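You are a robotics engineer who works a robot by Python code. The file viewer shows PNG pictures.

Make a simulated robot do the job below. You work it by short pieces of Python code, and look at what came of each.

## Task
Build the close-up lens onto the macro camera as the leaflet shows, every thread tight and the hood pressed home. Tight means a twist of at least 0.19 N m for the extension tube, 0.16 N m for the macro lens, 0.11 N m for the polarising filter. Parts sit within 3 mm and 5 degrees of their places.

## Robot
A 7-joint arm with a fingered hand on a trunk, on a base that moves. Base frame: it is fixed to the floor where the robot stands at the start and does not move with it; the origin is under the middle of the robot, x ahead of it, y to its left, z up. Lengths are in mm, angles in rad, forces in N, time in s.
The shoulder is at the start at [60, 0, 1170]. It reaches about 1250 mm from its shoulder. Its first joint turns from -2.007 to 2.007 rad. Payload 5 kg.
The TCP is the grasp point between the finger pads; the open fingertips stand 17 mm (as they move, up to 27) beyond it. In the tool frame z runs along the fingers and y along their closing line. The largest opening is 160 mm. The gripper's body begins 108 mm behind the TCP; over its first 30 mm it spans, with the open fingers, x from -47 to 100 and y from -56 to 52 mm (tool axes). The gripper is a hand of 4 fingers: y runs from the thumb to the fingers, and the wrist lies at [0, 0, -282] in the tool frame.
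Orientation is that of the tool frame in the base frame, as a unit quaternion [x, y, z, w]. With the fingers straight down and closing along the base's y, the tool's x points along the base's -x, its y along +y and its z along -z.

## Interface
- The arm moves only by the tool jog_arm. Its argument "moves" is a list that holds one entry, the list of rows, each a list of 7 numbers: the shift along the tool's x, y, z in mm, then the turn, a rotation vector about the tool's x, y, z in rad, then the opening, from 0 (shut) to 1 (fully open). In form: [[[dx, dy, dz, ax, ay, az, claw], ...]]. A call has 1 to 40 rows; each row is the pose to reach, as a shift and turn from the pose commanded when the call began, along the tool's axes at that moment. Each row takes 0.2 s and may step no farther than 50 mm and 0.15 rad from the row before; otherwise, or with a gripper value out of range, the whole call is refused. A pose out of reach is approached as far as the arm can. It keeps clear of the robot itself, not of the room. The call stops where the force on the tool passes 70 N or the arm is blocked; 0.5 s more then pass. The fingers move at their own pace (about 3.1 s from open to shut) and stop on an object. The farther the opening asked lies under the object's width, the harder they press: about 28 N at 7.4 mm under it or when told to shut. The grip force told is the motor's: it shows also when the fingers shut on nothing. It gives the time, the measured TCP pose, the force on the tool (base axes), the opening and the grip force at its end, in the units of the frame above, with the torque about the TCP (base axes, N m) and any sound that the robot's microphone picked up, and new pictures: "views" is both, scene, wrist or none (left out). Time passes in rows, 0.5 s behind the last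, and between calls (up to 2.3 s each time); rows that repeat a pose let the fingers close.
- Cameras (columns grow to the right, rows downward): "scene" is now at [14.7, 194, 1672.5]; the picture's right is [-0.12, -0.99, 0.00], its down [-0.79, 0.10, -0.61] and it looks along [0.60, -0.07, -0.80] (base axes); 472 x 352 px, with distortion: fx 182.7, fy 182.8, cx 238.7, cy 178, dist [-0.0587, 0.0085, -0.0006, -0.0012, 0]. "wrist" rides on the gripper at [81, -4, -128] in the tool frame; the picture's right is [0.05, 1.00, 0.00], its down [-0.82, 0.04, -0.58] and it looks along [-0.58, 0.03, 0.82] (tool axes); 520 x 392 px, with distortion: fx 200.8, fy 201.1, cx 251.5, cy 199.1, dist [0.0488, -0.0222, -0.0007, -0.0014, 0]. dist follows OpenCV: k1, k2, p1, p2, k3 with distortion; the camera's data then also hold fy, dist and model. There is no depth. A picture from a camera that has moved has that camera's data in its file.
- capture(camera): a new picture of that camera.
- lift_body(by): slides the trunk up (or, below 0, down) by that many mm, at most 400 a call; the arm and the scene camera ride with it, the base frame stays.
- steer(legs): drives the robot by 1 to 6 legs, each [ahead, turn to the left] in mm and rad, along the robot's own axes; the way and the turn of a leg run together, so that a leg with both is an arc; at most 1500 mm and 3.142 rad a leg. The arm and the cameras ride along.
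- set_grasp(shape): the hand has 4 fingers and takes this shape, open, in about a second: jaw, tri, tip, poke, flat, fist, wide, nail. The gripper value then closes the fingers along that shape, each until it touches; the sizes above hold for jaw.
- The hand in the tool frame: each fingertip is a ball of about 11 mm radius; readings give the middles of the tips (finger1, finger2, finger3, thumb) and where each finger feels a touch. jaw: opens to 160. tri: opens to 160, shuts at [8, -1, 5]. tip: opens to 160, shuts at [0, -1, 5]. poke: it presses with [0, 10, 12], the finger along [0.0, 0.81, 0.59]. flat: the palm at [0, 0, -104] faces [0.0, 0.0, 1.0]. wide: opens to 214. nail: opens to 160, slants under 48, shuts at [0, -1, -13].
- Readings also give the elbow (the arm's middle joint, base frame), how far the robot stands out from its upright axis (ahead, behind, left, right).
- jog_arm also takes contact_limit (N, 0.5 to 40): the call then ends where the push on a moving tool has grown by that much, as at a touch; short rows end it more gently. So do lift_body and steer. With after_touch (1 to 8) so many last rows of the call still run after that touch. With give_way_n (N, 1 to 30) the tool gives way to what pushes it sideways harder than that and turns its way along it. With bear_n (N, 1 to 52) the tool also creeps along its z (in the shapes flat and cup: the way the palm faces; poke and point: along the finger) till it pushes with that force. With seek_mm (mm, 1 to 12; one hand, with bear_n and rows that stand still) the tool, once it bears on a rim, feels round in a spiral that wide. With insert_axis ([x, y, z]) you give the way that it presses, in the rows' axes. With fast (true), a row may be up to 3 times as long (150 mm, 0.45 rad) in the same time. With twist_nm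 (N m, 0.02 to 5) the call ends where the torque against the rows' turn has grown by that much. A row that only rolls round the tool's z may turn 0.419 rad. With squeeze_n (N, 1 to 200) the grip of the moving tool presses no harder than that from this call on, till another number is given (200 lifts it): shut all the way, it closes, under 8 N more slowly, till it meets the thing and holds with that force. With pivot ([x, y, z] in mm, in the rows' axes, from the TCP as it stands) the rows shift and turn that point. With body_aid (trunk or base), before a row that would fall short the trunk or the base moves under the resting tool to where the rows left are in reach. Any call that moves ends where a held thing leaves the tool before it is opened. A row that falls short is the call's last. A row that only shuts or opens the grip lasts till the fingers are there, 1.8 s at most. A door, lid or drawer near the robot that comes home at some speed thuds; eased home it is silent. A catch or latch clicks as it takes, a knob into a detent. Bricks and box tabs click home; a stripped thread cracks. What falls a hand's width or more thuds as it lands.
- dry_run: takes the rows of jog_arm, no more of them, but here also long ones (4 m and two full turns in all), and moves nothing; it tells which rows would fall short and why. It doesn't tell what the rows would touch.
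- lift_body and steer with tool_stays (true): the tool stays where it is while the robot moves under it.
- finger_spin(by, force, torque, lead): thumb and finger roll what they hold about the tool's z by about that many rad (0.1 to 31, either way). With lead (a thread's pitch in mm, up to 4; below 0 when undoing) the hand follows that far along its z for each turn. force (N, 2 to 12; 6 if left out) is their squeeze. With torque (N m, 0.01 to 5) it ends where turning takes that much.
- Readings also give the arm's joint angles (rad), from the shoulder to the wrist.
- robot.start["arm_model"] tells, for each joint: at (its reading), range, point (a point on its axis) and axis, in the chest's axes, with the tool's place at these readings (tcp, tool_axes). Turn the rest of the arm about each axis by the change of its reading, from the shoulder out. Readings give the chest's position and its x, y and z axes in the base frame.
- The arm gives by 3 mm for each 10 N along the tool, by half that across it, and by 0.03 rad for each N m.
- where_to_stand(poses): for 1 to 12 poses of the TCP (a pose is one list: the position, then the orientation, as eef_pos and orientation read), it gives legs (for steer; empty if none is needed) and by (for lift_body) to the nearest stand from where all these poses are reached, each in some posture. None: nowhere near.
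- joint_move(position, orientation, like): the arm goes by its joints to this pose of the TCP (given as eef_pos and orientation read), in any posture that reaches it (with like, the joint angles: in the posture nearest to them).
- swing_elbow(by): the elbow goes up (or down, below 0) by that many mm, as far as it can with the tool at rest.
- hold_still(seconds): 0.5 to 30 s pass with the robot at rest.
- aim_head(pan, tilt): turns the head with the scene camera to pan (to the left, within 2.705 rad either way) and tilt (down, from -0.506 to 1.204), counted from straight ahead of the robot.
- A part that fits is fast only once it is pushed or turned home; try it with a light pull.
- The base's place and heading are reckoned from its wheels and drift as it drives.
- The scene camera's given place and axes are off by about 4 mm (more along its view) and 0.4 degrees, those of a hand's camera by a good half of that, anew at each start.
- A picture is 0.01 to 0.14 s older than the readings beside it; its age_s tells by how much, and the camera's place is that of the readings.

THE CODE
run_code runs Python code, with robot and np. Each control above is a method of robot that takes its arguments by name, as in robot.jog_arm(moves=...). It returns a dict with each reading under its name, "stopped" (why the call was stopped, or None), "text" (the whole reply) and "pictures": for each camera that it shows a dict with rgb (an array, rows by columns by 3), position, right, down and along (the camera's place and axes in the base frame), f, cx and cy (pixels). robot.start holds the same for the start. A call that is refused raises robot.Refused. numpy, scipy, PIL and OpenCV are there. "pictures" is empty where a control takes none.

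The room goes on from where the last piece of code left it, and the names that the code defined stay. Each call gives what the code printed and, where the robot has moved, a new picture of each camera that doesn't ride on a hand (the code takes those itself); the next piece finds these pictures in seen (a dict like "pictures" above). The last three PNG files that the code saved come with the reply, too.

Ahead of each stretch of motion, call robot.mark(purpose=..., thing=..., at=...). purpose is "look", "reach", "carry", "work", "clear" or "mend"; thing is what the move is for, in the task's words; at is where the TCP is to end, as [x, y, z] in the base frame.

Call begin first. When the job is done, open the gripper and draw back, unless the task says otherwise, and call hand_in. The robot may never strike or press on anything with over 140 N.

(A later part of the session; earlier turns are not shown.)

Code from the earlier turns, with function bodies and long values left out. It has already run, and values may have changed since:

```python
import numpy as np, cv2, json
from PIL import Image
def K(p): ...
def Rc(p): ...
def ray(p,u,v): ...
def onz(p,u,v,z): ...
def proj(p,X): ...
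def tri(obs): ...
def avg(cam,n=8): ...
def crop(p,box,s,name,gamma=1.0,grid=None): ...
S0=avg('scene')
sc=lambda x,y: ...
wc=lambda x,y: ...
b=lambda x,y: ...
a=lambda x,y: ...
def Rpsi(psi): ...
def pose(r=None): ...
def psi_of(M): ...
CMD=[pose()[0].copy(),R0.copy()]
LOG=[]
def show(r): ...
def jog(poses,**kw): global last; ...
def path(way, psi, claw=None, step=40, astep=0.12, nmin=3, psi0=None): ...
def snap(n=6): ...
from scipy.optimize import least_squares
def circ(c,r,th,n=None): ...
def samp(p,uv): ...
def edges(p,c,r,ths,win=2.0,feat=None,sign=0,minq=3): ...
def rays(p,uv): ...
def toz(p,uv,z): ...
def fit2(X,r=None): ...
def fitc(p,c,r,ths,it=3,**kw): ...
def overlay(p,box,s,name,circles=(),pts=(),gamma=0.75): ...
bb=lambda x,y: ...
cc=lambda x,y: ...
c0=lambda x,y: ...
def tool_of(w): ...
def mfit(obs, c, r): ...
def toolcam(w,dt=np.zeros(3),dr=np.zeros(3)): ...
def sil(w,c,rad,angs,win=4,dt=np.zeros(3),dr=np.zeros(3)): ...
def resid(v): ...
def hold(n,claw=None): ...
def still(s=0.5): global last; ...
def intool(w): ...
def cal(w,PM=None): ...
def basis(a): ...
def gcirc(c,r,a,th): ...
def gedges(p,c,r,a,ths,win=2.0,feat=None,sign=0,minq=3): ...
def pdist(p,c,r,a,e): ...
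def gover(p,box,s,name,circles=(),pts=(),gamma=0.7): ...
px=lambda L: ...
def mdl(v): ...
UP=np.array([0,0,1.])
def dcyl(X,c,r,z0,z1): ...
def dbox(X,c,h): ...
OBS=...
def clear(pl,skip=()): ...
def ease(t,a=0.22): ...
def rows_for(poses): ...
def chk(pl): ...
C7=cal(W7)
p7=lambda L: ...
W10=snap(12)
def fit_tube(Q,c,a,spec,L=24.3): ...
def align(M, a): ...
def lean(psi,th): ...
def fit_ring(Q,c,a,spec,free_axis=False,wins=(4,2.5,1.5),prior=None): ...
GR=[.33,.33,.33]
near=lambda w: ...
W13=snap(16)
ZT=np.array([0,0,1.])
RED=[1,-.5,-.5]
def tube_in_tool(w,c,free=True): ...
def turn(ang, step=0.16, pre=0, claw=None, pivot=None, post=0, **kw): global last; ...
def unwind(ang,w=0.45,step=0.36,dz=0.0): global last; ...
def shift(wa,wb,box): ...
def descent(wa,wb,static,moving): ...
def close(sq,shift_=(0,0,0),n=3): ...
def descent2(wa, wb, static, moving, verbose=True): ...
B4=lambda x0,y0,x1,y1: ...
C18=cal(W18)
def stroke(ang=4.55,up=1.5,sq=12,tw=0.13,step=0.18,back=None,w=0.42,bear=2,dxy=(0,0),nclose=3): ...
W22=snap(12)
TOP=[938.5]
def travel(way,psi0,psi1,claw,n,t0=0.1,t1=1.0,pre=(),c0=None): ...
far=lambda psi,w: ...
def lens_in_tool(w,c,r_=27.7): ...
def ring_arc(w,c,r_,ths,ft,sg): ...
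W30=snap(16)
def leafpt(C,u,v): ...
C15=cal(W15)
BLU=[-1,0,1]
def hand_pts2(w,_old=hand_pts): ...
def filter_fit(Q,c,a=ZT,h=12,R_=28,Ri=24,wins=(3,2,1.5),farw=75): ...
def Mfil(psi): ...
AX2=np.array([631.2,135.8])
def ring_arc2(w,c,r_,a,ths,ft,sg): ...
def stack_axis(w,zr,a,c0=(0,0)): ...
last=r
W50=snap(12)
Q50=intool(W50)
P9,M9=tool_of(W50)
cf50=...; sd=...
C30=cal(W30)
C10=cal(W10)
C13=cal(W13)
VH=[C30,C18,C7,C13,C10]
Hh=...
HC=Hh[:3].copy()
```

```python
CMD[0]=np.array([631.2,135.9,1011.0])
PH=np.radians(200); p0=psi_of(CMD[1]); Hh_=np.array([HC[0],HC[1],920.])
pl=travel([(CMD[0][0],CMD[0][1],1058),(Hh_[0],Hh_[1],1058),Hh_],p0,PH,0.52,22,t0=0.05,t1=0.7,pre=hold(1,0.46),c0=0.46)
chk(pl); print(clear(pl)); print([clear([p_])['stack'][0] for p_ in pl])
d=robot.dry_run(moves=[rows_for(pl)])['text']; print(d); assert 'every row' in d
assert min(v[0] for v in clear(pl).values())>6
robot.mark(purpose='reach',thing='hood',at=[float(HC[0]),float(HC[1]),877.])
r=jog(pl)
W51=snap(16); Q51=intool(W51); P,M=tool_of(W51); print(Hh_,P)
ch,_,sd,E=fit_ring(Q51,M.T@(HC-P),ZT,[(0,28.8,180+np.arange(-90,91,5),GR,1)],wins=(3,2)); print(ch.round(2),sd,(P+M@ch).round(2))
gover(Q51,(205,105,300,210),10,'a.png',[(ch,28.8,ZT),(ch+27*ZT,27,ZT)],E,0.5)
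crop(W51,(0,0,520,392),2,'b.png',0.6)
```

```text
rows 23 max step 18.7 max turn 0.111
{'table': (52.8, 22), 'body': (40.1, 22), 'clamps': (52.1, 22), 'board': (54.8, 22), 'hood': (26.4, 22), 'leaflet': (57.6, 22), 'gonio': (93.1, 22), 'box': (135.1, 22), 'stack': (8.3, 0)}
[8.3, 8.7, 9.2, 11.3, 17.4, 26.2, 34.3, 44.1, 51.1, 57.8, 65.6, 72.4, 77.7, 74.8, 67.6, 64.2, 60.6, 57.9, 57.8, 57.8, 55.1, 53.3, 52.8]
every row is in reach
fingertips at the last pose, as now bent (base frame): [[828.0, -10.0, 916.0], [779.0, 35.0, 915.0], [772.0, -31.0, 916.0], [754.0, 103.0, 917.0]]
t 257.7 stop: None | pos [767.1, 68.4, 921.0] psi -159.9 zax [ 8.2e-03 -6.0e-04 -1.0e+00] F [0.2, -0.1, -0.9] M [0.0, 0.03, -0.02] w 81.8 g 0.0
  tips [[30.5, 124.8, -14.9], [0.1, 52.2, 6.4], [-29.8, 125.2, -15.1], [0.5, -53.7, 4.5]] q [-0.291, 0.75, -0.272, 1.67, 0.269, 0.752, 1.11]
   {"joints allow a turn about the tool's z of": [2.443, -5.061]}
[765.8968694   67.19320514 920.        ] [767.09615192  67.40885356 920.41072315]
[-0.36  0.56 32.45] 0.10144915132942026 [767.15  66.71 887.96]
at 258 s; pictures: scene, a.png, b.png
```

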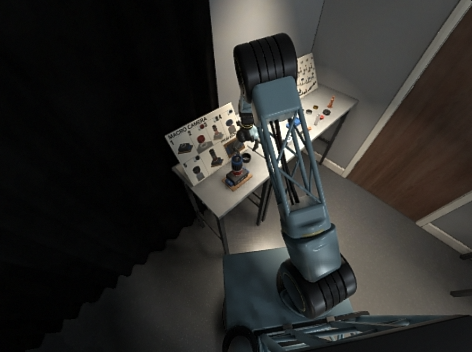

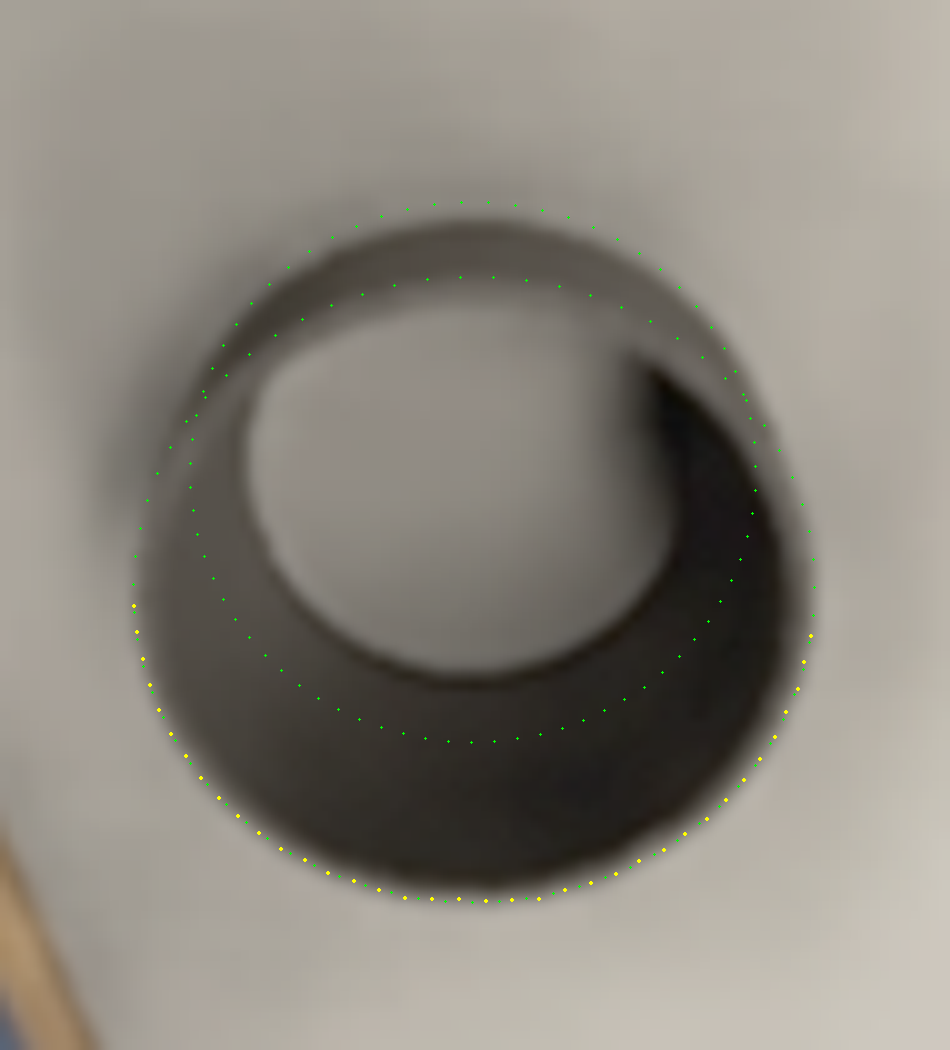

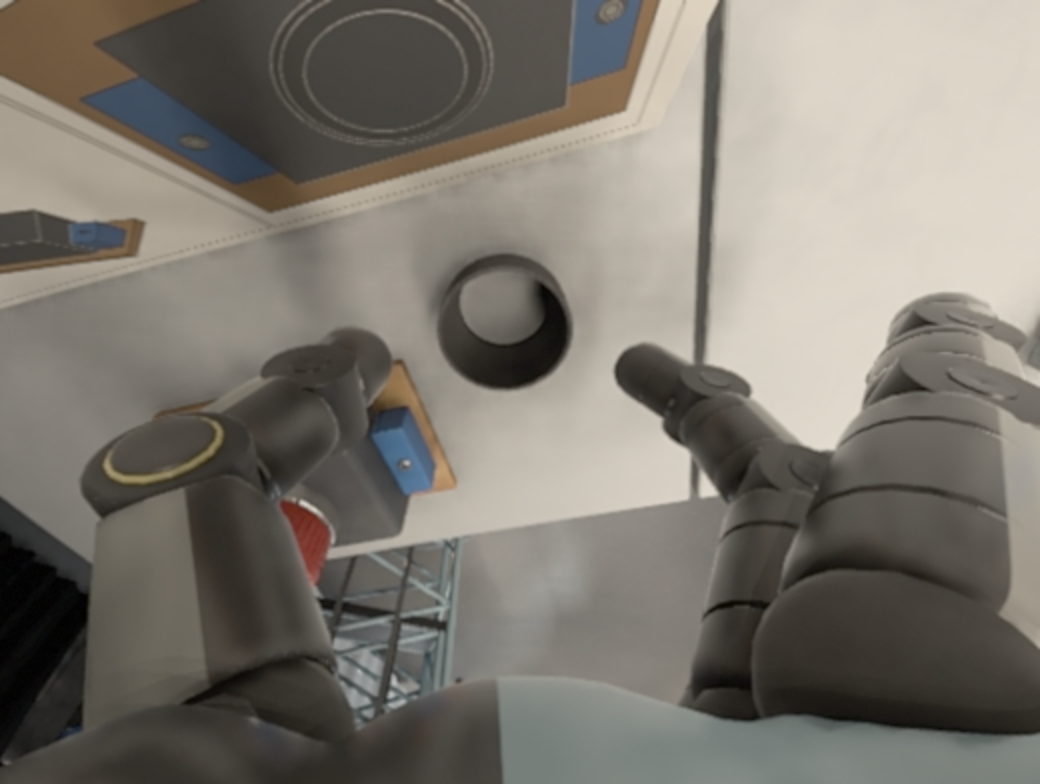

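```python
C51=cal(W51); E51=E[0]
v_=fit2(toz(C51,E51,885.5))[0]; print(v_)
G=CMD[0]+np.array([v_[0]-P[0],v_[1]-P[1],0]); G[2]=878.5
pl=[(CMD[0]+(G-CMD[0])*np.array([min(1,2*e),min(1,2*e),e]),Rpsi(PH),0.52-0.04*e) for e in [ease(i/5,.35) for i in range(1,6)]]
r=jog(pl)
W52=snap(16); Q52=intool(W52); C52=cal(W52); P,M=tool_of(W52); print(G,P)
ch,_,sd,E=fit_ring(Q52,M.T@(np.array([v_[0],v_[1],885.5])-P),ZT,[(0,v_[2],180+np.arange(-90,91,5),GR,1)],wins=(3,2)); print(ch.round(2),sd,(P+M@ch).round(2))
o=least_squares(lambda v:np.r_[pdist(C52,v[:3],v[3],UP,E[0]),pdist(C51,v[:3],v[3],UP,E51)],[v_[0],v_[1],885.5,29]); print('2 views',o.x.round(2))
zt=P[2]-850.5
eb52=gedges(Q52,[ch[0],ch[1],zt],22,ZT,180+np.arange(-85,86,5),win=4,feat=GR,sign=-1)
print('foot bore',fit2(toz(Q52,eb52,zt)),zt)
gover(Q52,(180,120,330,245),7,'a.png',[(ch,v_[2],ZT)],E+[eb52],0.5)
```

```text
[766.1796878   66.23307568  29.27561158]
t 259.0 stop: None | pos [766.2, 68.1, 877.2] psi -159.9 zax [ 0.0059  0.001  -1.    ] F [0.3, 0.0, 0.3] M [0.03, 0.03, -0.04] w 77.0 g 0.0
  tips [[30.5, 124.8, -14.9], [-0.3, 49.2, 5.9], [-29.5, 124.0, -15.0], [0.4, -50.8, 4.3]] q [-0.279, 0.808, -0.255, 1.672, 0.284, 0.693, 1.098]
   {"joints allow a turn about the tool's z of": [2.443, -5.061]}
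[764.98040528  66.01742725 878.5       ] [766.91067554  68.40726046 877.87884725]
[-2.02  1.07 -6.47] 0.09735581800433625 [765.35  66.72 884.35]
2 views [764.73  66.04 882.77  29.73]
foot bore (array([-1.9349481 ,  0.43090271, 21.54577043]), np.float64(0.44377345005251206)) 27.37884725441245
at 259 s; pictures: scene, a.png
```

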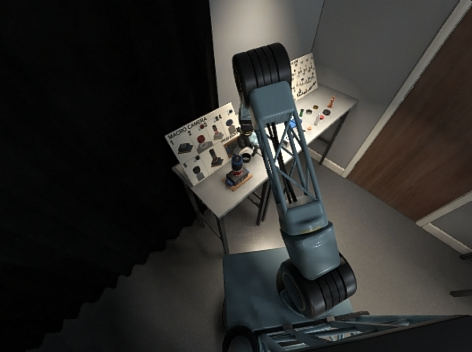

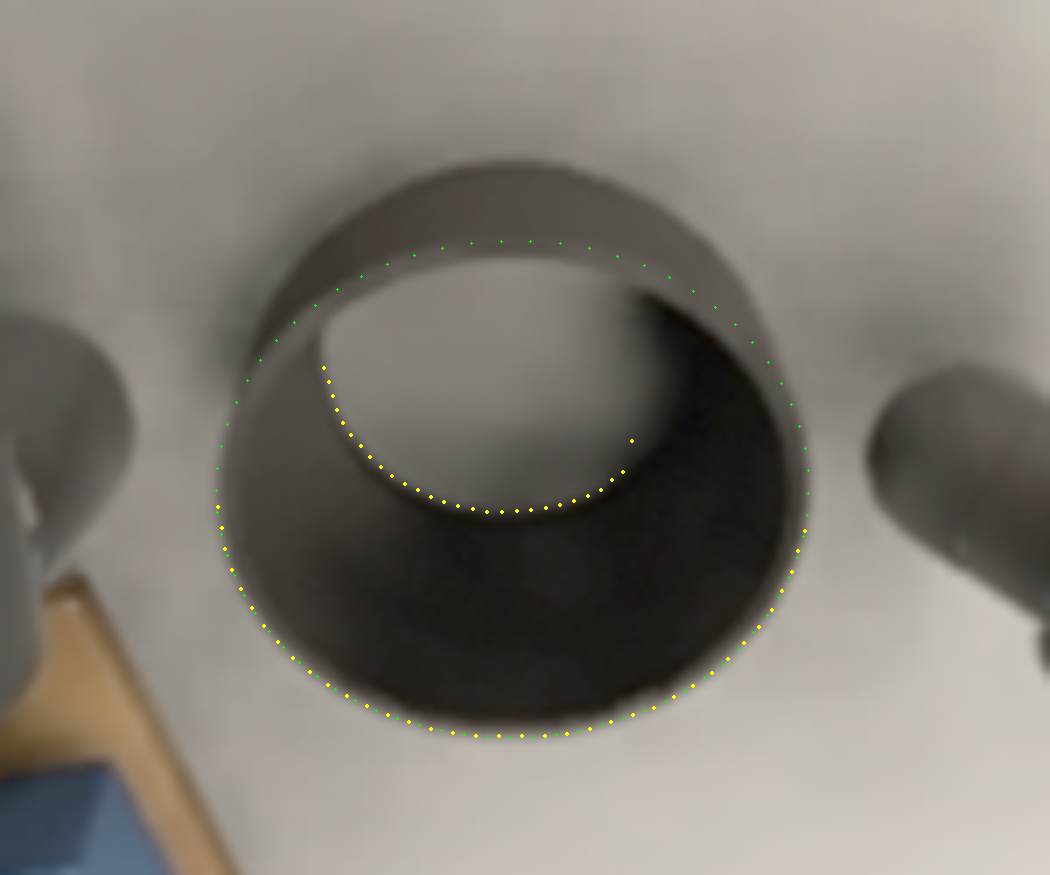

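```python
r=close(15,(-2.0,1.0,0),5)
RH=v_[2]
def hood_in_tool(w,c,foot_z=None):
    Q=intool(w); c1,_,sd,E=fit_ring(Q,c,ZT,[(0,RH,180+np.arange(-75,76,5),GR,1)],wins=(3,2)); print('rim',c1.round(2),'%.2f'%sd); return c1,E
W53=snap(12); ch53,E=hood_in_tool(W53,ch+[2,-1,0])
Z_H=last['eef_pos'][2]; P53=tool_of(W53)[0]
robot.mark(purpose='carry',thing='hood',at=[float(AX2[0]),float(AX2[1]),1032.])
r=jog([(CMD[0]+[0,0,z],CMD[1].copy(),0.) for z in (0,3,9,15,18)])
W54=snap(12); ch54,E=hood_in_tool(W54,ch53)
for bx in ((232,138,275,160),(228,205,278,230),(236,180,268,198)): print(shift(W53,W54,bx))
gover(intool(W54),(180,120,330,245),7,'a.png',[(ch54,RH,ZT)],E,0.5)
```

```text
t 260.5 stop: None | pos [765.2, 67.3, 879.2] psi -159.9 zax [ 6.3e-03 -9.0e-04 -1.0e+00] F [-0.2, -0.4, -0.5] M [0.01, 0.02, 0.04] w 53.3 g 15.5
  tips [[30.3, 120.2, -10.9], [-0.6, 37.2, 6.1], [-30.0, 120.0, -10.5], [-0.1, -39.9, 4.7]] q [-0.278, 0.805, -0.255, 1.677, 0.284, 0.691, 1.094]
   {'mean force': [0.0, 0.15, -0.07], 'touch': [None, [-1.4, 29.7, 5.8], None, [2.6, -30.0, 3.5]], "joints allow a turn about the tool's z of": [2.443, -5.061]}
rim [-0.1  -0.28 -6.57] 0.08
t 262.0 stop: None | pos [764.1, 65.8, 896.7] psi -159.9 zax [ 8.2e-03 -6.0e-04 -1.0e+00] F [-0.8, -0.1, -0.5] M [0.04, -0.01, 0.01] w 53.0 g 14.8
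  tips [[30.3, 94.0, 4.4], [-0.6, 37.2, 6.1], [-30.7, 94.8, 4.3], [0.2, -39.0, 4.5]] q [-0.281, 0.778, -0.264, 1.681, 0.278, 0.714, 1.098]
   {'touch': [None, [-1.3, 29.7, 6.5], None, [2.6, -30.9, 3.6]], "joints allow a turn about the tool's z of": [2.443, -5.061]}
rim [-0.41  0.13 -6.53] 0.12
(array([0.51, 0.64]), 0.9)
(array([0.46, 0.29]), 0.999)
(array([2.64, 0.95]), 0.904)
at 262 s; pictures: scene, a.png
```

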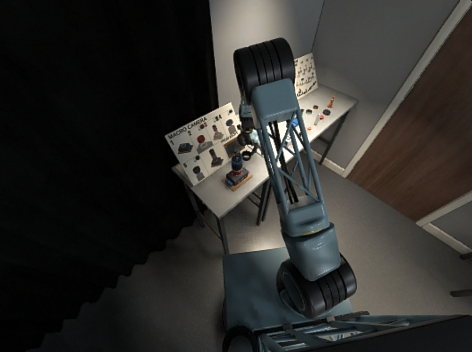

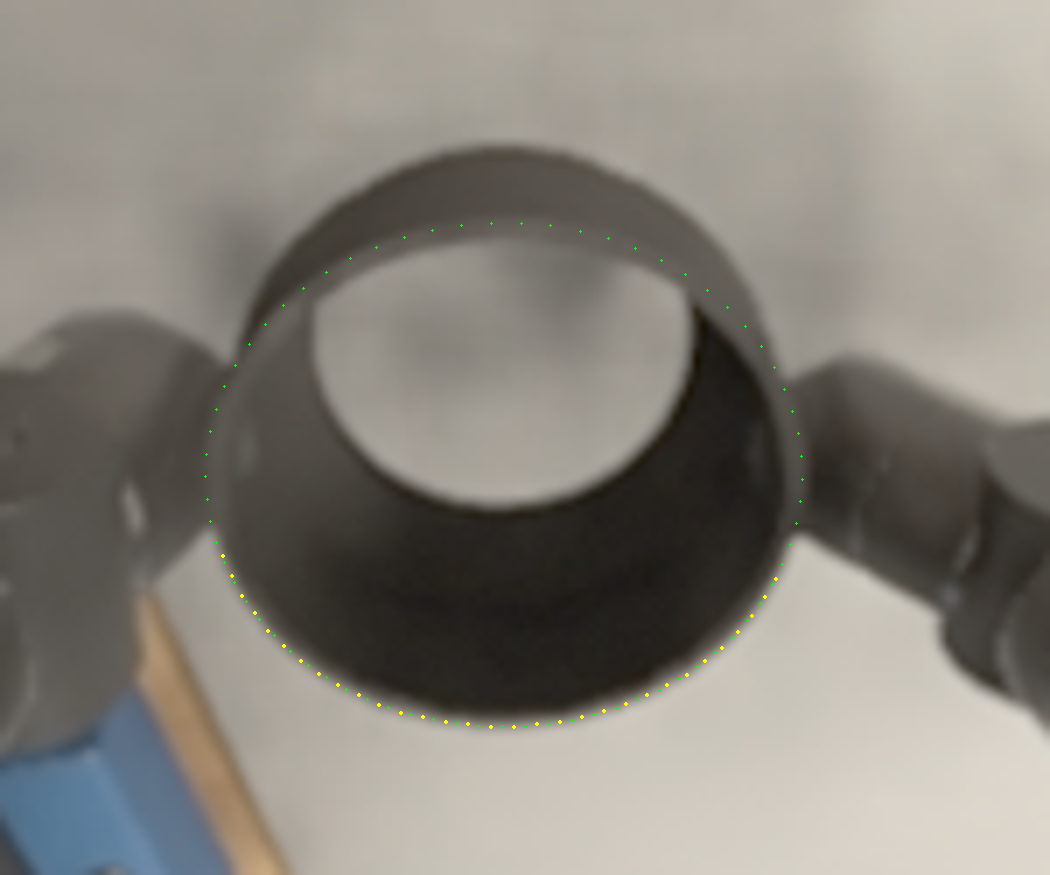

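```python
Q54=intool(W54); zf=27.6
e=gedges(Q54,[0,0,zf],21.5,ZT,180+np.arange(-95,96,5),win=3,feat=GR,sign=-1); vb,sd=fit2(toz(Q54,e,zf)); print('foot bore',vb.round(2),sd)
OBS.pop('hood')
Hv=np.array([631.2,135.9,1011+zf+9])-Rpsi(PH)@np.array([-0.3,0,0])
pl=travel([(CMD[0][0],CMD[0][1],1060),(Hv[0],Hv[1],1060),Hv],PH,PH,0.,21)
chk(pl); print(clear(pl)); print('hood clearance',[round(dcyl((P_-[0,0,28])[None],AX2,58,900,1012)[0]) for P_,_,_ in pl])
d=robot.dry_run(moves=[rows_for(pl)])['text']; assert 'every row' in d
r=jog(pl)
W55=snap(16); Q55=intool(W55); P,M=tool_of(W55); print(Hv,P); dn=M.T@-UP; print(dn)
ch55,E=hood_in_tool(W55,ch54)
cF=M.T@(np.array([631.2,135.9,1011])-P)
gover(Q55,(195,95,315,235),8,'a.png',[(cF,28,dn),(cF,24,dn),(np.array([vb[0],vb[1],zf]),vb[2],ZT)],E,0.5)
```

```text
foot bore [-0.12 -0.15 22.18] 0.07952457994584736
rows 21 max step 19.8 max turn 0.000
{'table': (31.0, 0), 'body': (31.8, 0), 'clamps': (42.2, 0), 'board': (37.6, 0), 'leaflet': (48.2, 0), 'gonio': (101.8, 2), 'box': (155.0, 0), 'stack': (19.8, 20)}
hood clearance [97, 95, 94, 92, 92, 92, 92, 91, 89, 84, 73, 57, 41, 27, 20, 20, 19, 18, 14, 9, 8]
t 266.6 stop: None | pos [630.4, 136.8, 1048.2] psi -159.7 zax [ 4.e-04 -2.e-03 -1.e+00] F [0.4, -0.3, -1.5] M [0.0, 0.02, -0.02] w 53.0 g 15.3
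  tips [[30.3, 94.0, 4.4], [-0.6, 37.2, 6.1], [-30.3, 94.1, 3.7], [0.2, -39.0, 4.5]] q [-0.499, 0.398, -0.319, 1.958, 0.166, 0.812, 1.304]
   {'touch': [None, [-1.3, 29.3, 5.5], None, [2.0, -30.3, 3.7]], "joints allow a turn about the tool's z of": [2.443, -5.411]}
[ 631.48190779  136.00260604 1047.6       ] [ 631.63671627  134.88152666 1049.56577184]
[-5.42488323e-04 -2.09209726e-03  9.99997664e-01]
rim [-2.24  0.03 -5.12] 0.63
at 267 s; pictures: scene, a.png
```

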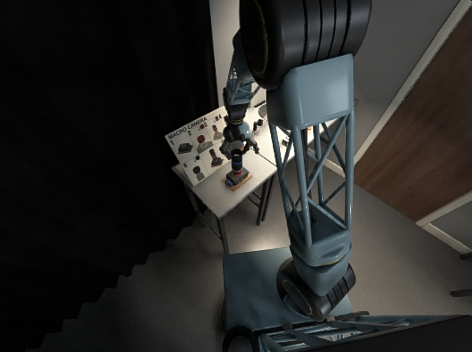

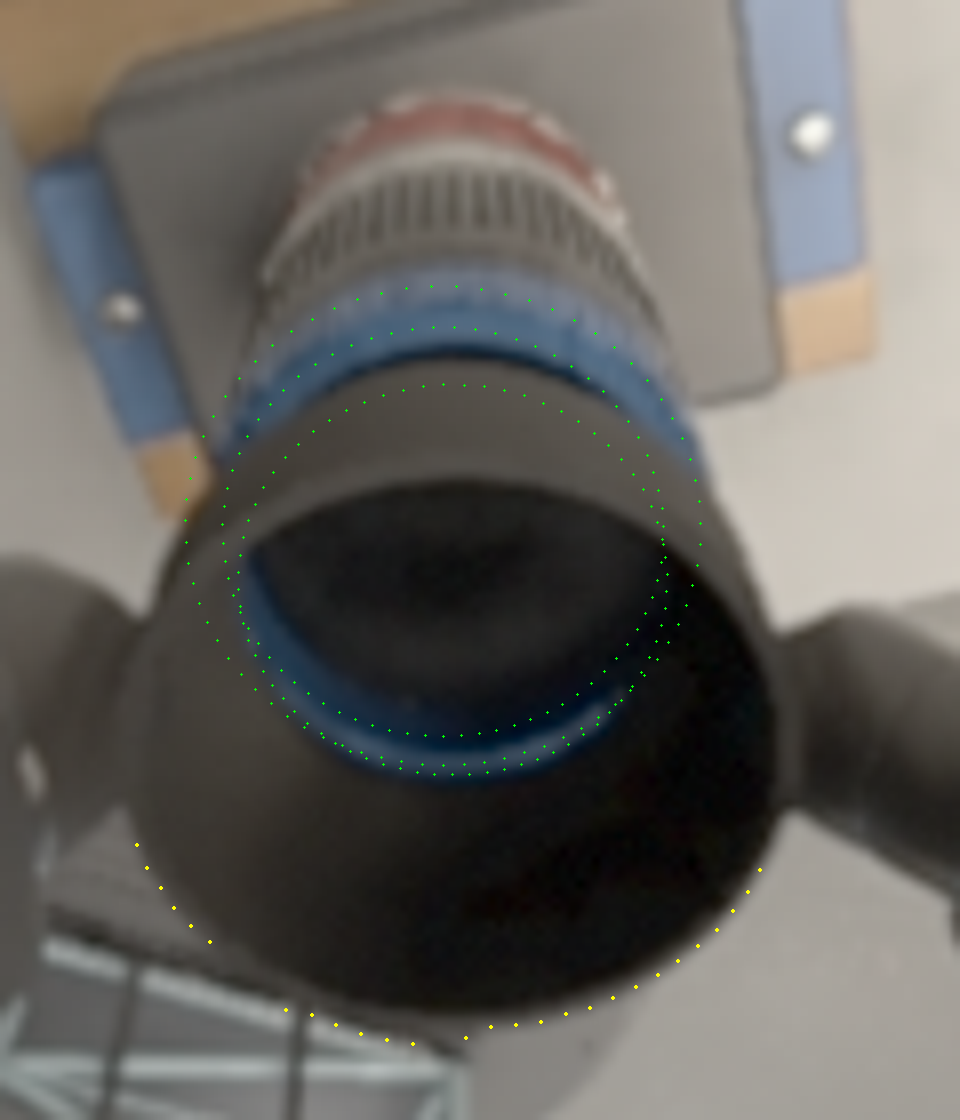

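```python
zf55=37.3
en=gedges(Q55,[-1,0,zf55],24,dn,np.arange(-30,31,5),win=3,feat=[0,0,1],sign=1)
ef=gedges(Q55,[-1,0,zf55],24,dn,180+np.arange(-35,36,5),win=3,feat=GR,sign=1)
eo=gedges(Q55,[-1,0,zf55],28,dn,np.r_[-85:-55:5,55:85:5],win=3,feat=[-1,0,1],sign=-1)
o=least_squares(lambda v:np.r_[pdist(Q55,[v[0],v[1],zf55],v[2],dn,en),pdist(Q55,[v[0],v[1],zf55],v[2],dn,ef)],[-1,0,24],loss='soft_l1',f_scale=.3); print('bore',o.x.round(2),np.std(o.fun))
cF=np.array([o.x[0],o.x[1],zf55])
# same rings, referenced to the picture in which the seated filter was in the hand
s0,t0=stack_axis(W50,cf50[2]+12.3,tool_of(W50)[1].T@-UP,cf50[:2]); print('ref',(s0-cf50).round(2),(t0-cf50).round(2))
s,t=stack_axis(W55,zf55+12.3,dn,(-1,0.5)); print('now',s.round(2),t.round(2),'-> filter at',(s-s0+cf50).round(2),(t-t0+cf50).round(2))
for w in (W54,W55):
    print('hood near inner rim',ring_arc2(w,[-0.3,0,-6.5],27.3,ZT,np.arange(-35,36,5),GR,0).round(2),'near foot edge',ring_arc2(w,[-0.3,0,20],26,ZT,np.arange(-45,46,5),None,0).round(2))
gover(Q55,(215,120,295,200),12,'a.png',[(cF,o.x[2],dn),(cF,28,dn),(np.array([vb[0],vb[1],zf]),vb[2],ZT)],[en,ef],0.45)
```

```text
bore [-1.36  0.52 24.27] 0.08496294251332055
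ref [ 0.1  -0.16 12.3 ] [ 0.2  -0.24 12.3 ]
now [-1.25  0.56 49.6 ] [-0.65  0.38 49.6 ] -> filter at [-1.35  0.71 37.3 ] [-0.85  0.62 37.3 ]
hood near inner rim [ 0.    0.45 -6.5 ] near foot edge [ 0.61  0.11 20.  ]
hood near inner rim [-0.2   0.57 -6.5 ] near foot edge [ 1.04 -0.13 20.  ]
at 267 s; pictures: a.png
```

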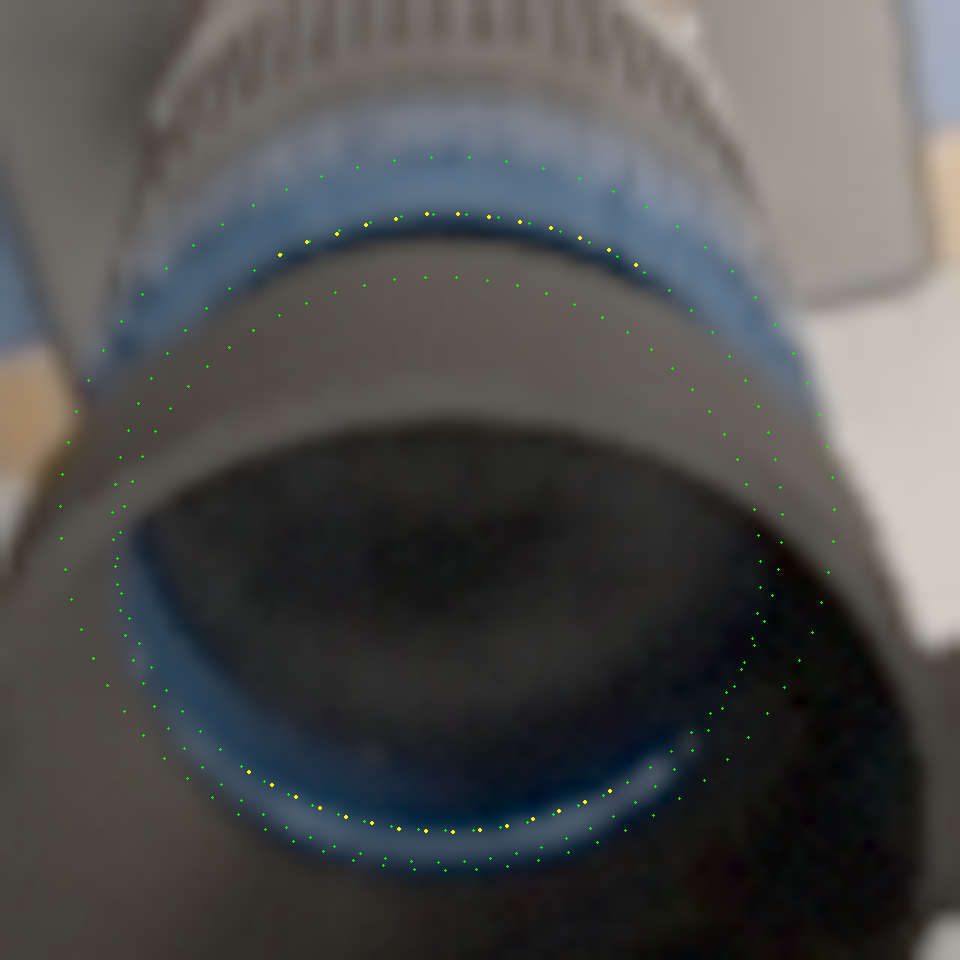

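```python
A=CMD[0]+Rpsi(PH)@np.array([-1.1,0.7,0]); MH=Rpsi(PH)
pl=[(A-[0,0,z],MH,0.) for z in (2,4.5,7,8.7,10,11.2,12.4,13.6,14.8,16,17.2,18.4)]
r=jog(pl,contact_limit=4)
CMD[0]=np.array([A[0],A[1],last['eef_pos'][2]]); CMD[1]=MH.copy()
W56=snap(16); Q56=intool(W56); dz=W55['P'][2]-last['eef_pos'][2]; print('down',dz,P[2]-tool_of(W56)[0][2])
print('hood',ring_arc2(W56,[-0.3,0,-6.5],27.3,ZT,np.arange(-35,36,5),GR,0).round(2),ring_arc2(W56,[-0.3,0,20],26,ZT,np.arange(-45,46,5),None,0).round(2))
s,t=stack_axis(W56,zf55-dz+12.3,dn,(0,0)); print('filter at',(s-s0+cf50).round(2),(t-t0+cf50).round(2))
crop(W56,(195,95,315,235),8,'a.png',0.45)
```

```text
t 269.1 stop: stopped in row 10: the force on the tool changed by as much as was asked; the commanded pose now lies on the row's line, as far along as the tool got | pos [632.8, 136.7, 1034.5] psi -159.7 zax [ 0.0027 -0.0036 -1.    ] F [-0.2, -0.5, 1.1] M [-0.05, 0.02, 0.01] w 53.0 g 14.8
  tips [[30.3, 94.0, 4.4], [-0.6, 37.2, 6.1], [-30.3, 94.1, 3.7], [0.2, -39.0, 4.5]] q [-0.494, 0.414, -0.316, 1.967, 0.173, 0.787, 1.297]
   {'touch': [None, [-1.5, 28.9, 5.9], None, [1.7, -29.8, 3.6]], "joints allow a turn about the tool's z of": [2.443, -5.411], 'heard': 'snap', 'stopped in row 10': "the force on the tool changed by as much as was asked; the commanded pose now lies on the row's line, as far along as the tool got"}
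down 13.700000000000045 15.079177701210483
hood [-0.44  0.37 -6.5 ] [ 0.61 -0.23 20.  ]
filter at [-0.55 -0.29 23.6 ] [-0.31 -0.22 23.6 ]
at 269 s; pictures: scene, a.png
```

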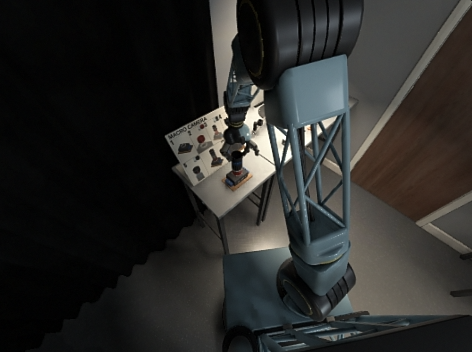

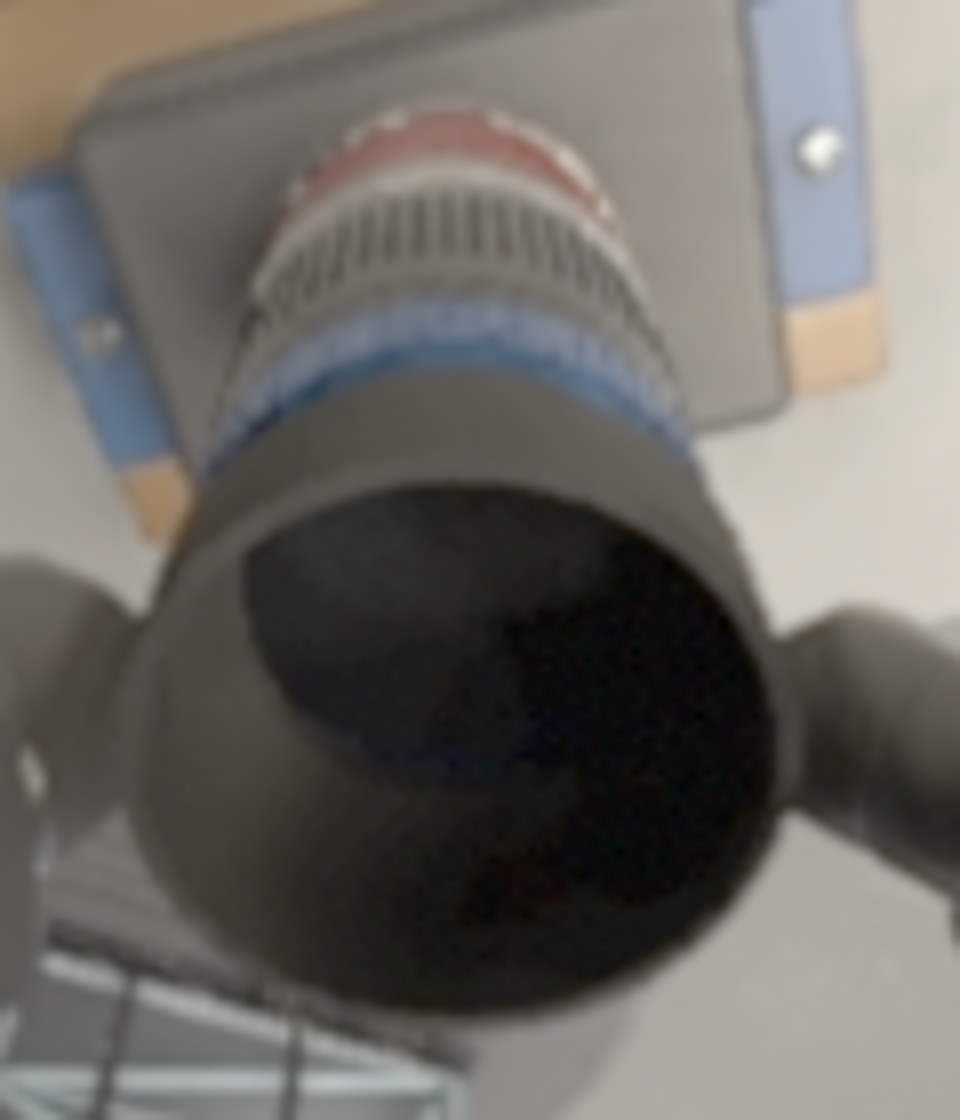

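```python
robot.mark(purpose='work',thing='hood',at=[631.5,136.,1033.])
r=jog(hold(8),bear_n=14); CMD[0][2]=last['eef_pos'][2]
W57=snap(16)
def relgap(w):
    h=ring_arc2(w,[-0.3,0,20],26,ZT,np.arange(-45,46,5),None,0); s,t=stack_axis(w,23.6+12.3,dn,(0,0)); return h.round(2),s.round(2),t.round(2)
print(relgap(W56)); print(relgap(W57))
for nm,bx in (('lens rings',(232,110,272,130)),('hood near rim',(232,150,272,165)),('hood/filter',(232,137,272,148))): print(nm,shift(W56,W57,bx))
crop(W57,(195,95,315,235),8,'a.png',0.45)
```

```text
t 270.9 stop: None | pos [631.8, 135.2, 1033.3] psi -159.6 zax [ 0.0043 -0.0013 -1.    ] F [-1.3, -0.2, 15.6] M [-0.03, -0.01, 0.05] w 53.6 g 14.9
  tips [[30.3, 94.0, 4.4], [-0.5, 36.4, 5.8], [-30.3, 94.1, 3.7], [0.2, -39.0, 4.5]] q [-0.492, 0.415, -0.314, 1.969, 0.176, 0.78, 1.293]
   {'mean force': [-1.44, 0.64, 11.65], 'touch': [None, [-2.5, 28.5, 5.9], None, [2.0, -29.3, 4.1]], "joints allow a turn about the tool's z of": [2.443, -5.411]}
(array([ 0.61, -0.23, 20.  ]), array([-0.45, -0.45, 35.9 ]), array([-0.11, -0.47, 35.9 ]))
(array([-0.  , -0.47, 20.  ]), array([-1.1 , -0.41, 35.9 ]), array([-0.81, -0.59, 35.9 ]))
lens rings (array([0.27, 0.77]), 0.914)
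hood near rim (array([-0.18,  0.75]), 0.997)
hood/filter (array([0.1 , 0.64]), 0.977)
at 271 s; pictures: scene, a.png
```

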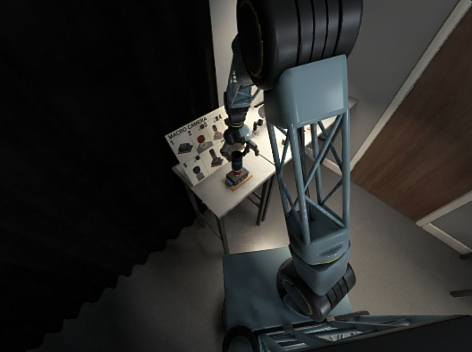

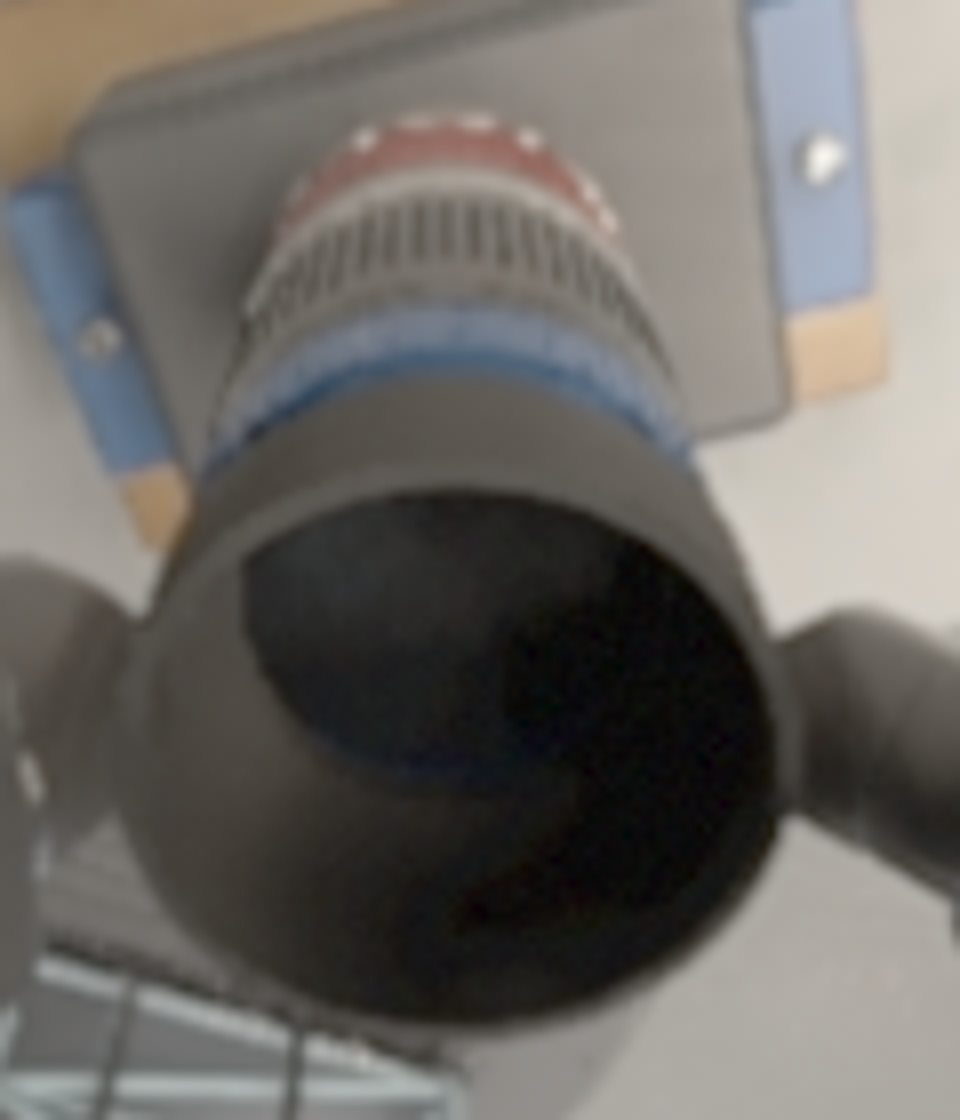

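```python
res=[]
for nm,C in (('13',C13),('18',C18),('30',C30),('7',C7),('51',C51),('52',C52),('15',C15),('22',cal(W22))):
    h=np.degrees(np.arctan2(HC[1]-C['position'][1],HC[0]-C['position'][0]))
    uv=proj(C,HC)[0]
    if not(30<uv[0]<490 and 30<uv[1]<360) or nm in('7','22'): continue
    et=gedges(C,[766,66.7,884.7],29.3,UP,h+np.arange(-85,86,6),win=4,feat=GR,sign=1)
    o=least_squares(lambda v:pdist(C,[v[0],v[1],884.7],29.3,UP,et),[766,66.7],loss='soft_l1',f_scale=.3); cxy=o.x
    eb_=gedges(C,[*cxy,856],25.7,UP,h+180+np.arange(-55,56,5),win=3.5,feat=GR,sign=1)
    zs=[least_squares(lambda v:pdist(C,[*cxy,v[0]],r_,UP,eb_),[856.],loss='soft_l1',f_scale=.3).x[0] for r_ in (25,26,27,28)]
    el=np.degrees(np.arctan2(C['position'][2]-856,np.hypot(*(C['position'][:2]-cxy))))
    print(nm,'elev %.0f'%el,'foot-edge z for R=25..28',np.round(zs,1)); res.append((C,cxy,eb_))
o=least_squares(lambda v:np.concatenate([pdist(C,[*c,v[0]],v[1],UP,e) for C,c,e in res]),[856,26],loss='soft_l1',f_scale=.3); print('body foot z,R',o.x.round(2),np.std(o.fun))
# how far above the filter's top is that edge now?
Q57=intool(W57); Rb=o.x[1]
s,t=stack_axis(W57,22.4+12.3,dn,(0,0)); ax_=(s-s0+cf50); e=gedges(Q57,[ax_[0],ax_[1],20],26,ZT,np.arange(-45,46,5),win=2.5)
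print('axis',ax_.round(2),'edge z in tool',least_squares(lambda v:pdist(Q57,[ax_[0],ax_[1],v[0]],Rb,ZT,e),[20.]).x,'filter top z in tool',last['eef_pos'][2]-1011)
```

```text
13 elev 42 foot-edge z for R=25..28 [853.4 854.5 855.7 856.9]
18 elev 53 foot-edge z for R=25..28 [851.6 853.6 855.6 857.5]
30 elev 61 foot-edge z for R=25..28 [852.  854.6 857.3 859.9]
51 elev 68 foot-edge z for R=25..28 [850.2 854.3 858.5 862.6]
52 elev 62 foot-edge z for R=25..28 [852.5 855.7 858.9 862.1]
body foot z,R [854.59  26.11] 0.6144762644107818
axis [-0.91 -0.28 22.4 ] edge z in tool [22.45131982] filter top z in tool 22.299999999999955
at 271 s; pictures: none, as the robot has not moved
```

```python
TOP[0]=1043; OBS['stack']=lambda X:dcyl(X,AX2,29.5,900,TOP[0])
CMD[0]=np.array([631.8,135.8,1029.5])   # the aim lies about 4 mm under the tool while it presses
pre=[(CMD[0]+[0,0,3.5],MH,0.0),(CMD[0]+[0,0,3.5],MH,0.5)]
End=np.array([640,-20,1095.]); keep=CMD[0].copy(); CMD[0]=CMD[0]+[0,0,3.5]
pl=travel([(CMD[0][0],CMD[0][1],1095),End],PH,np.radians(103),1.0,18,t0=0.15,t1=1.0,pre=pre,c0=0.5); CMD[0]=keep
chk(pl); print(clear(pl[1:])); print([clear([p_])['stack'][0] for p_ in pl])
d=robot.dry_run(moves=[rows_for(pl)])['text']; print(d); assert 'every row' in d
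robot.mark(purpose='clear',thing='hood',at=[float(x) for x in End])
r=jog(pl)
W58=snap(16); C58=cal(W58); S2=avg('scene',16)
gover(C58,(195,130,315,300),7,'a.png',[([631.3,136,z],r_,UP) for z,r_ in ((1041.3,29.3),)],[],0.55)
crop(W58,(0,0,520,392),2,'b.png',0.7)
Image.fromarray(np.hstack([np.array(crop(s_,(155,50,345,225),4,'c.png',0.8)) for s_ in (S0,S2)])).save('c.png')
```

```text
rows 20 max step 15.1 max turn 0.130
{'table': (165.8, 0), 'body': (111.8, 0), 'clamps': (135.8, 0), 'board': (160.8, 0), 'leaflet': (176.8, 0), 'gonio': (253.6, 18), 'box': (280.5, 18), 'stack': (10.1, 0)}
[-3.9, 10.1, 14.5, 19.0, 23.4, 29.2, 36.9, 40.5, 39.0, 37.1, 36.6, 37.3, 41.7, 51.5, 66.3, 84.4, 102.4, 118.9, 129.7, 133.3]
every row is in reach
fingertips at the last pose, as now bent (base frame): [[556.0, -71.0, 1088.0], [605.0, -29.0, 1088.0], [542.0, -13.0, 1089.0], [678.0, -11.0, 1090.0]]
t 276.4 stop: None | pos [640.6, -20.7, 1092.6] psi 103.4 zax [ 0.0031 -0.0025 -1.    ] F [1.0, 0.3, 0.9] M [0.0, 0.0, -0.01] w 159.9 g 0.0
  tips [[29.5, 125.0, -15.2], [-0.5, 90.9, 5.6], [-30.6, 125.3, -14.8], [-0.6, -92.3, 4.0]] q [-0.562, 0.396, -0.73, 1.941, 0.326, 0.922, 2.58]
   {"joints allow a turn about the tool's z of": [1.047, -6.283]}
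at 276 s; pictures: scene, a.png, b.png, c.png
```

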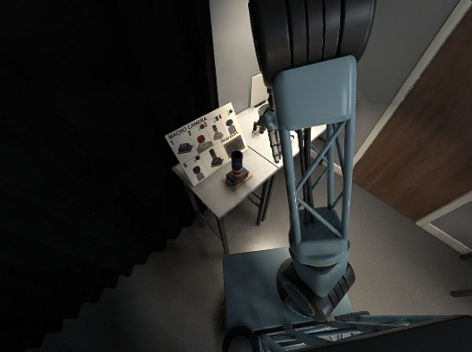

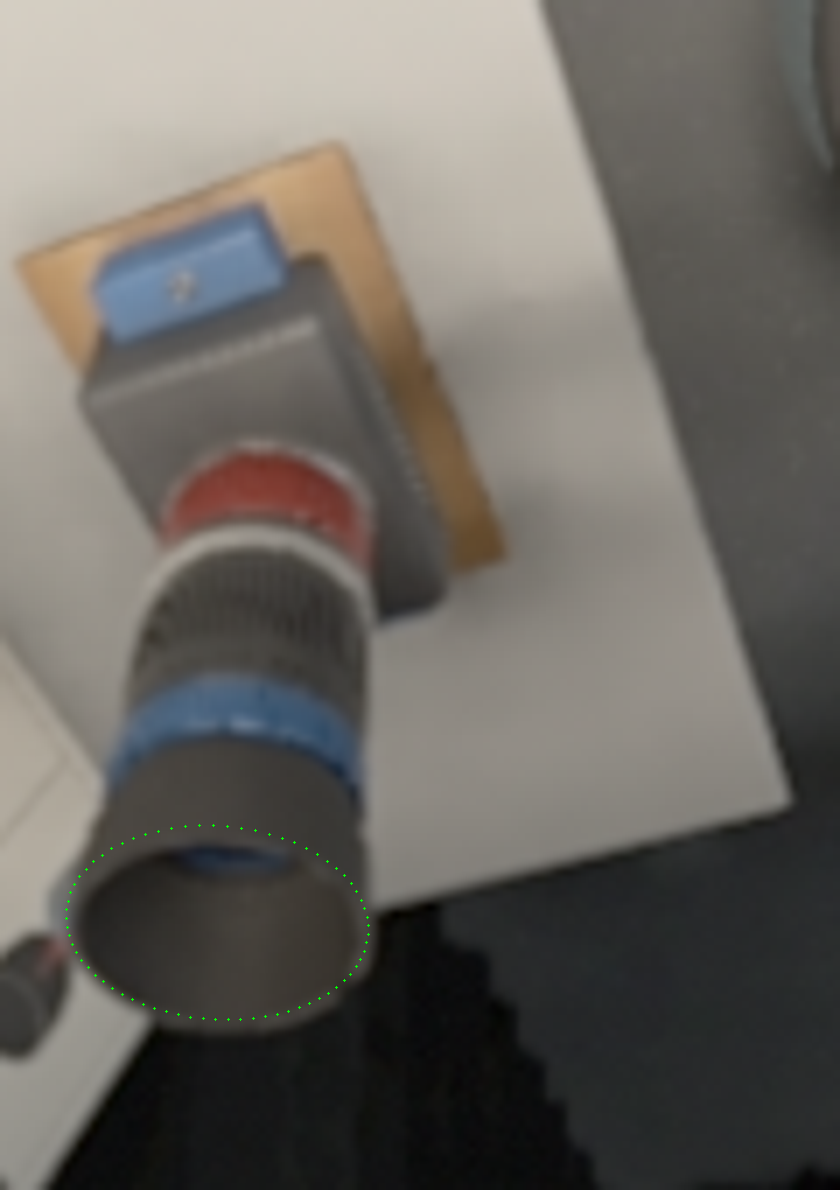

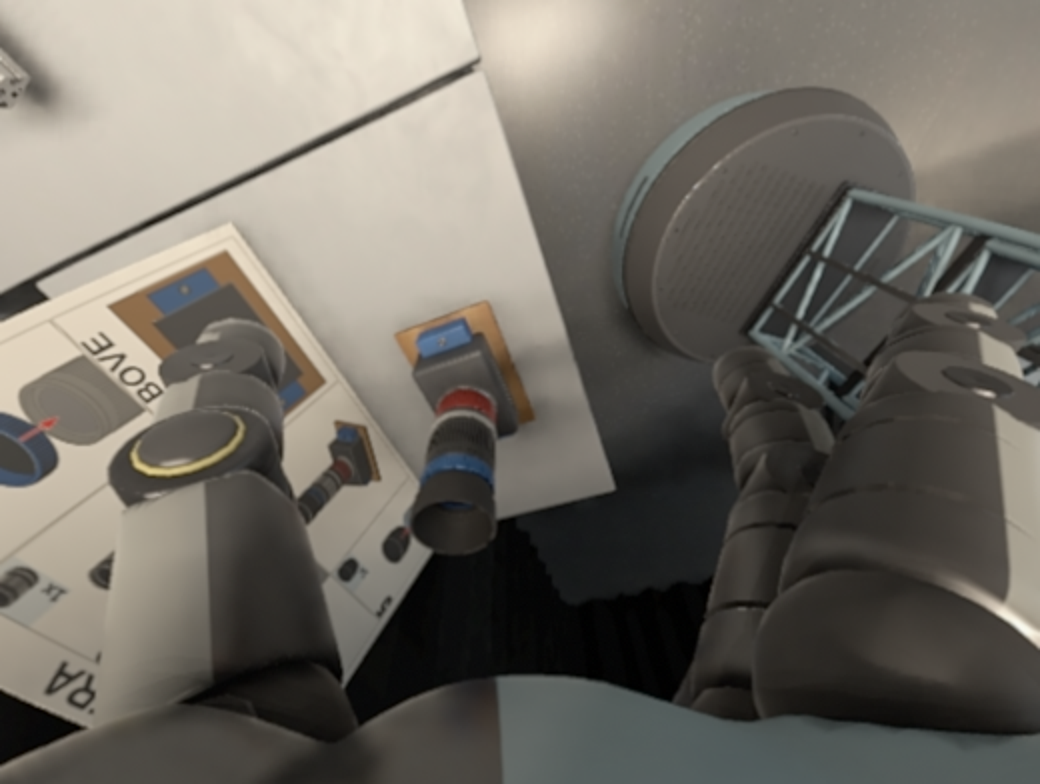

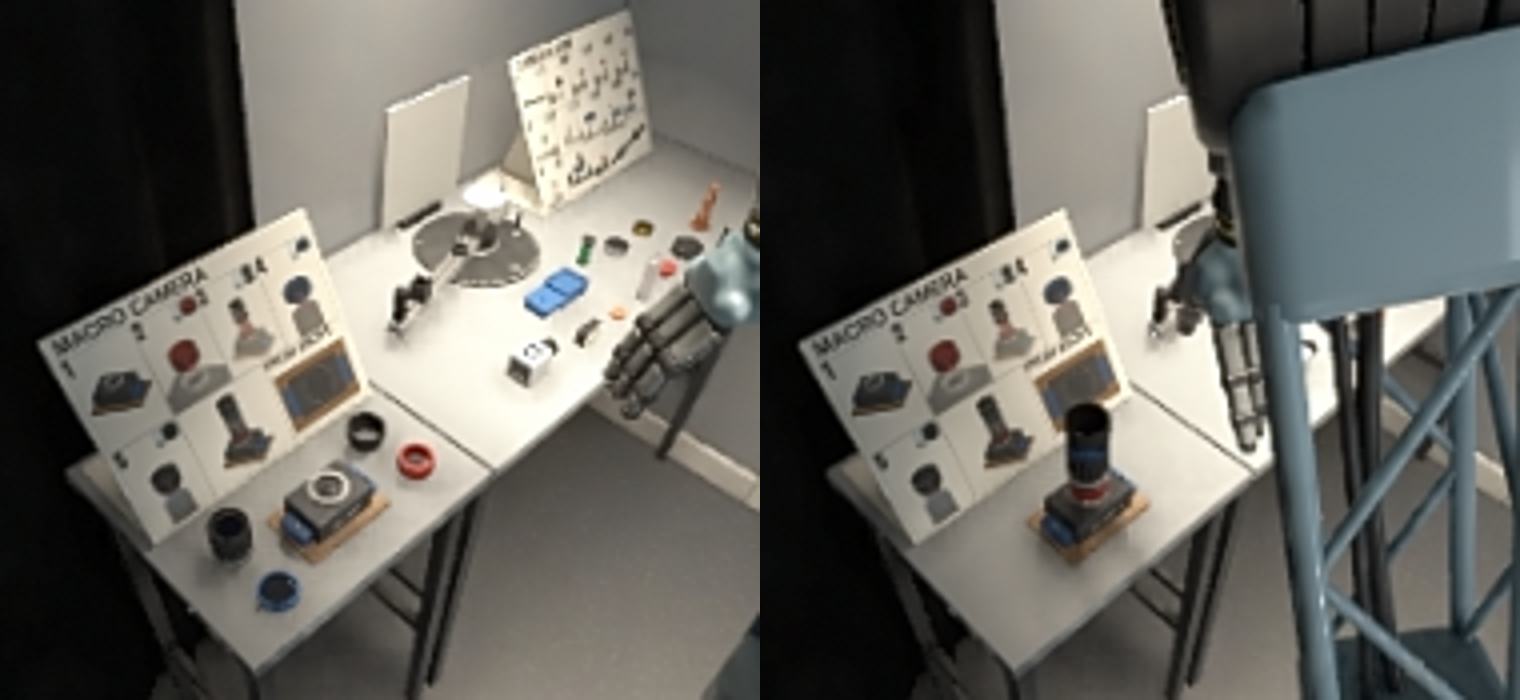

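```python
print([(r_['t'],r_['heard']) for r_ in LOG if r_.get('heard')])
h=np.degrees(np.arctan2(136-C58['position'][1],631.3-C58['position'][0])); nr=h+180+np.arange(-55,56,5); c=[631.3,137.5]
eT=gedges(C58,[*c,913.4],27,UP,nr,win=2.5,feat=RED,sign=-1)
eFb=gedges(C58,[*c,999],28,UP,nr,win=2.5,feat=BLU,sign=-1)
eHb=gedges(C58,[*c,1011],26.1,UP,nr,win=2.5,feat=BLU,sign=1)
o=least_squares(lambda v:np.r_[pdist(C58,[*v,913.4],27,UP,eT),pdist(C58,[*v,999],28,UP,eFb)],c,loss='soft_l1',f_scale=.3); c=o.x; print('axis',c.round(1),np.std(o.fun).round(2))
print('hood shoulder z',least_squares(lambda v:pdist(C58,[*c,v[0]],26.1,UP,eHb),[1011.]).x.round(1),'(filter top 1011)')
gover(C58,(195,180,265,290),10,'a.png',[([*c,913.4],27,UP),([*c,999],28,UP),([*c,1011],26.1,UP),([*c,1041.1],29.3,UP)],[],0.55)
```

```text
[(11.8, 'thud'), (269.1, 'snap')]
axis [631.2 137.5] 0.2
hood shoulder z [1012.3] (filter top 1011)
at 276 s; pictures: a.png
```

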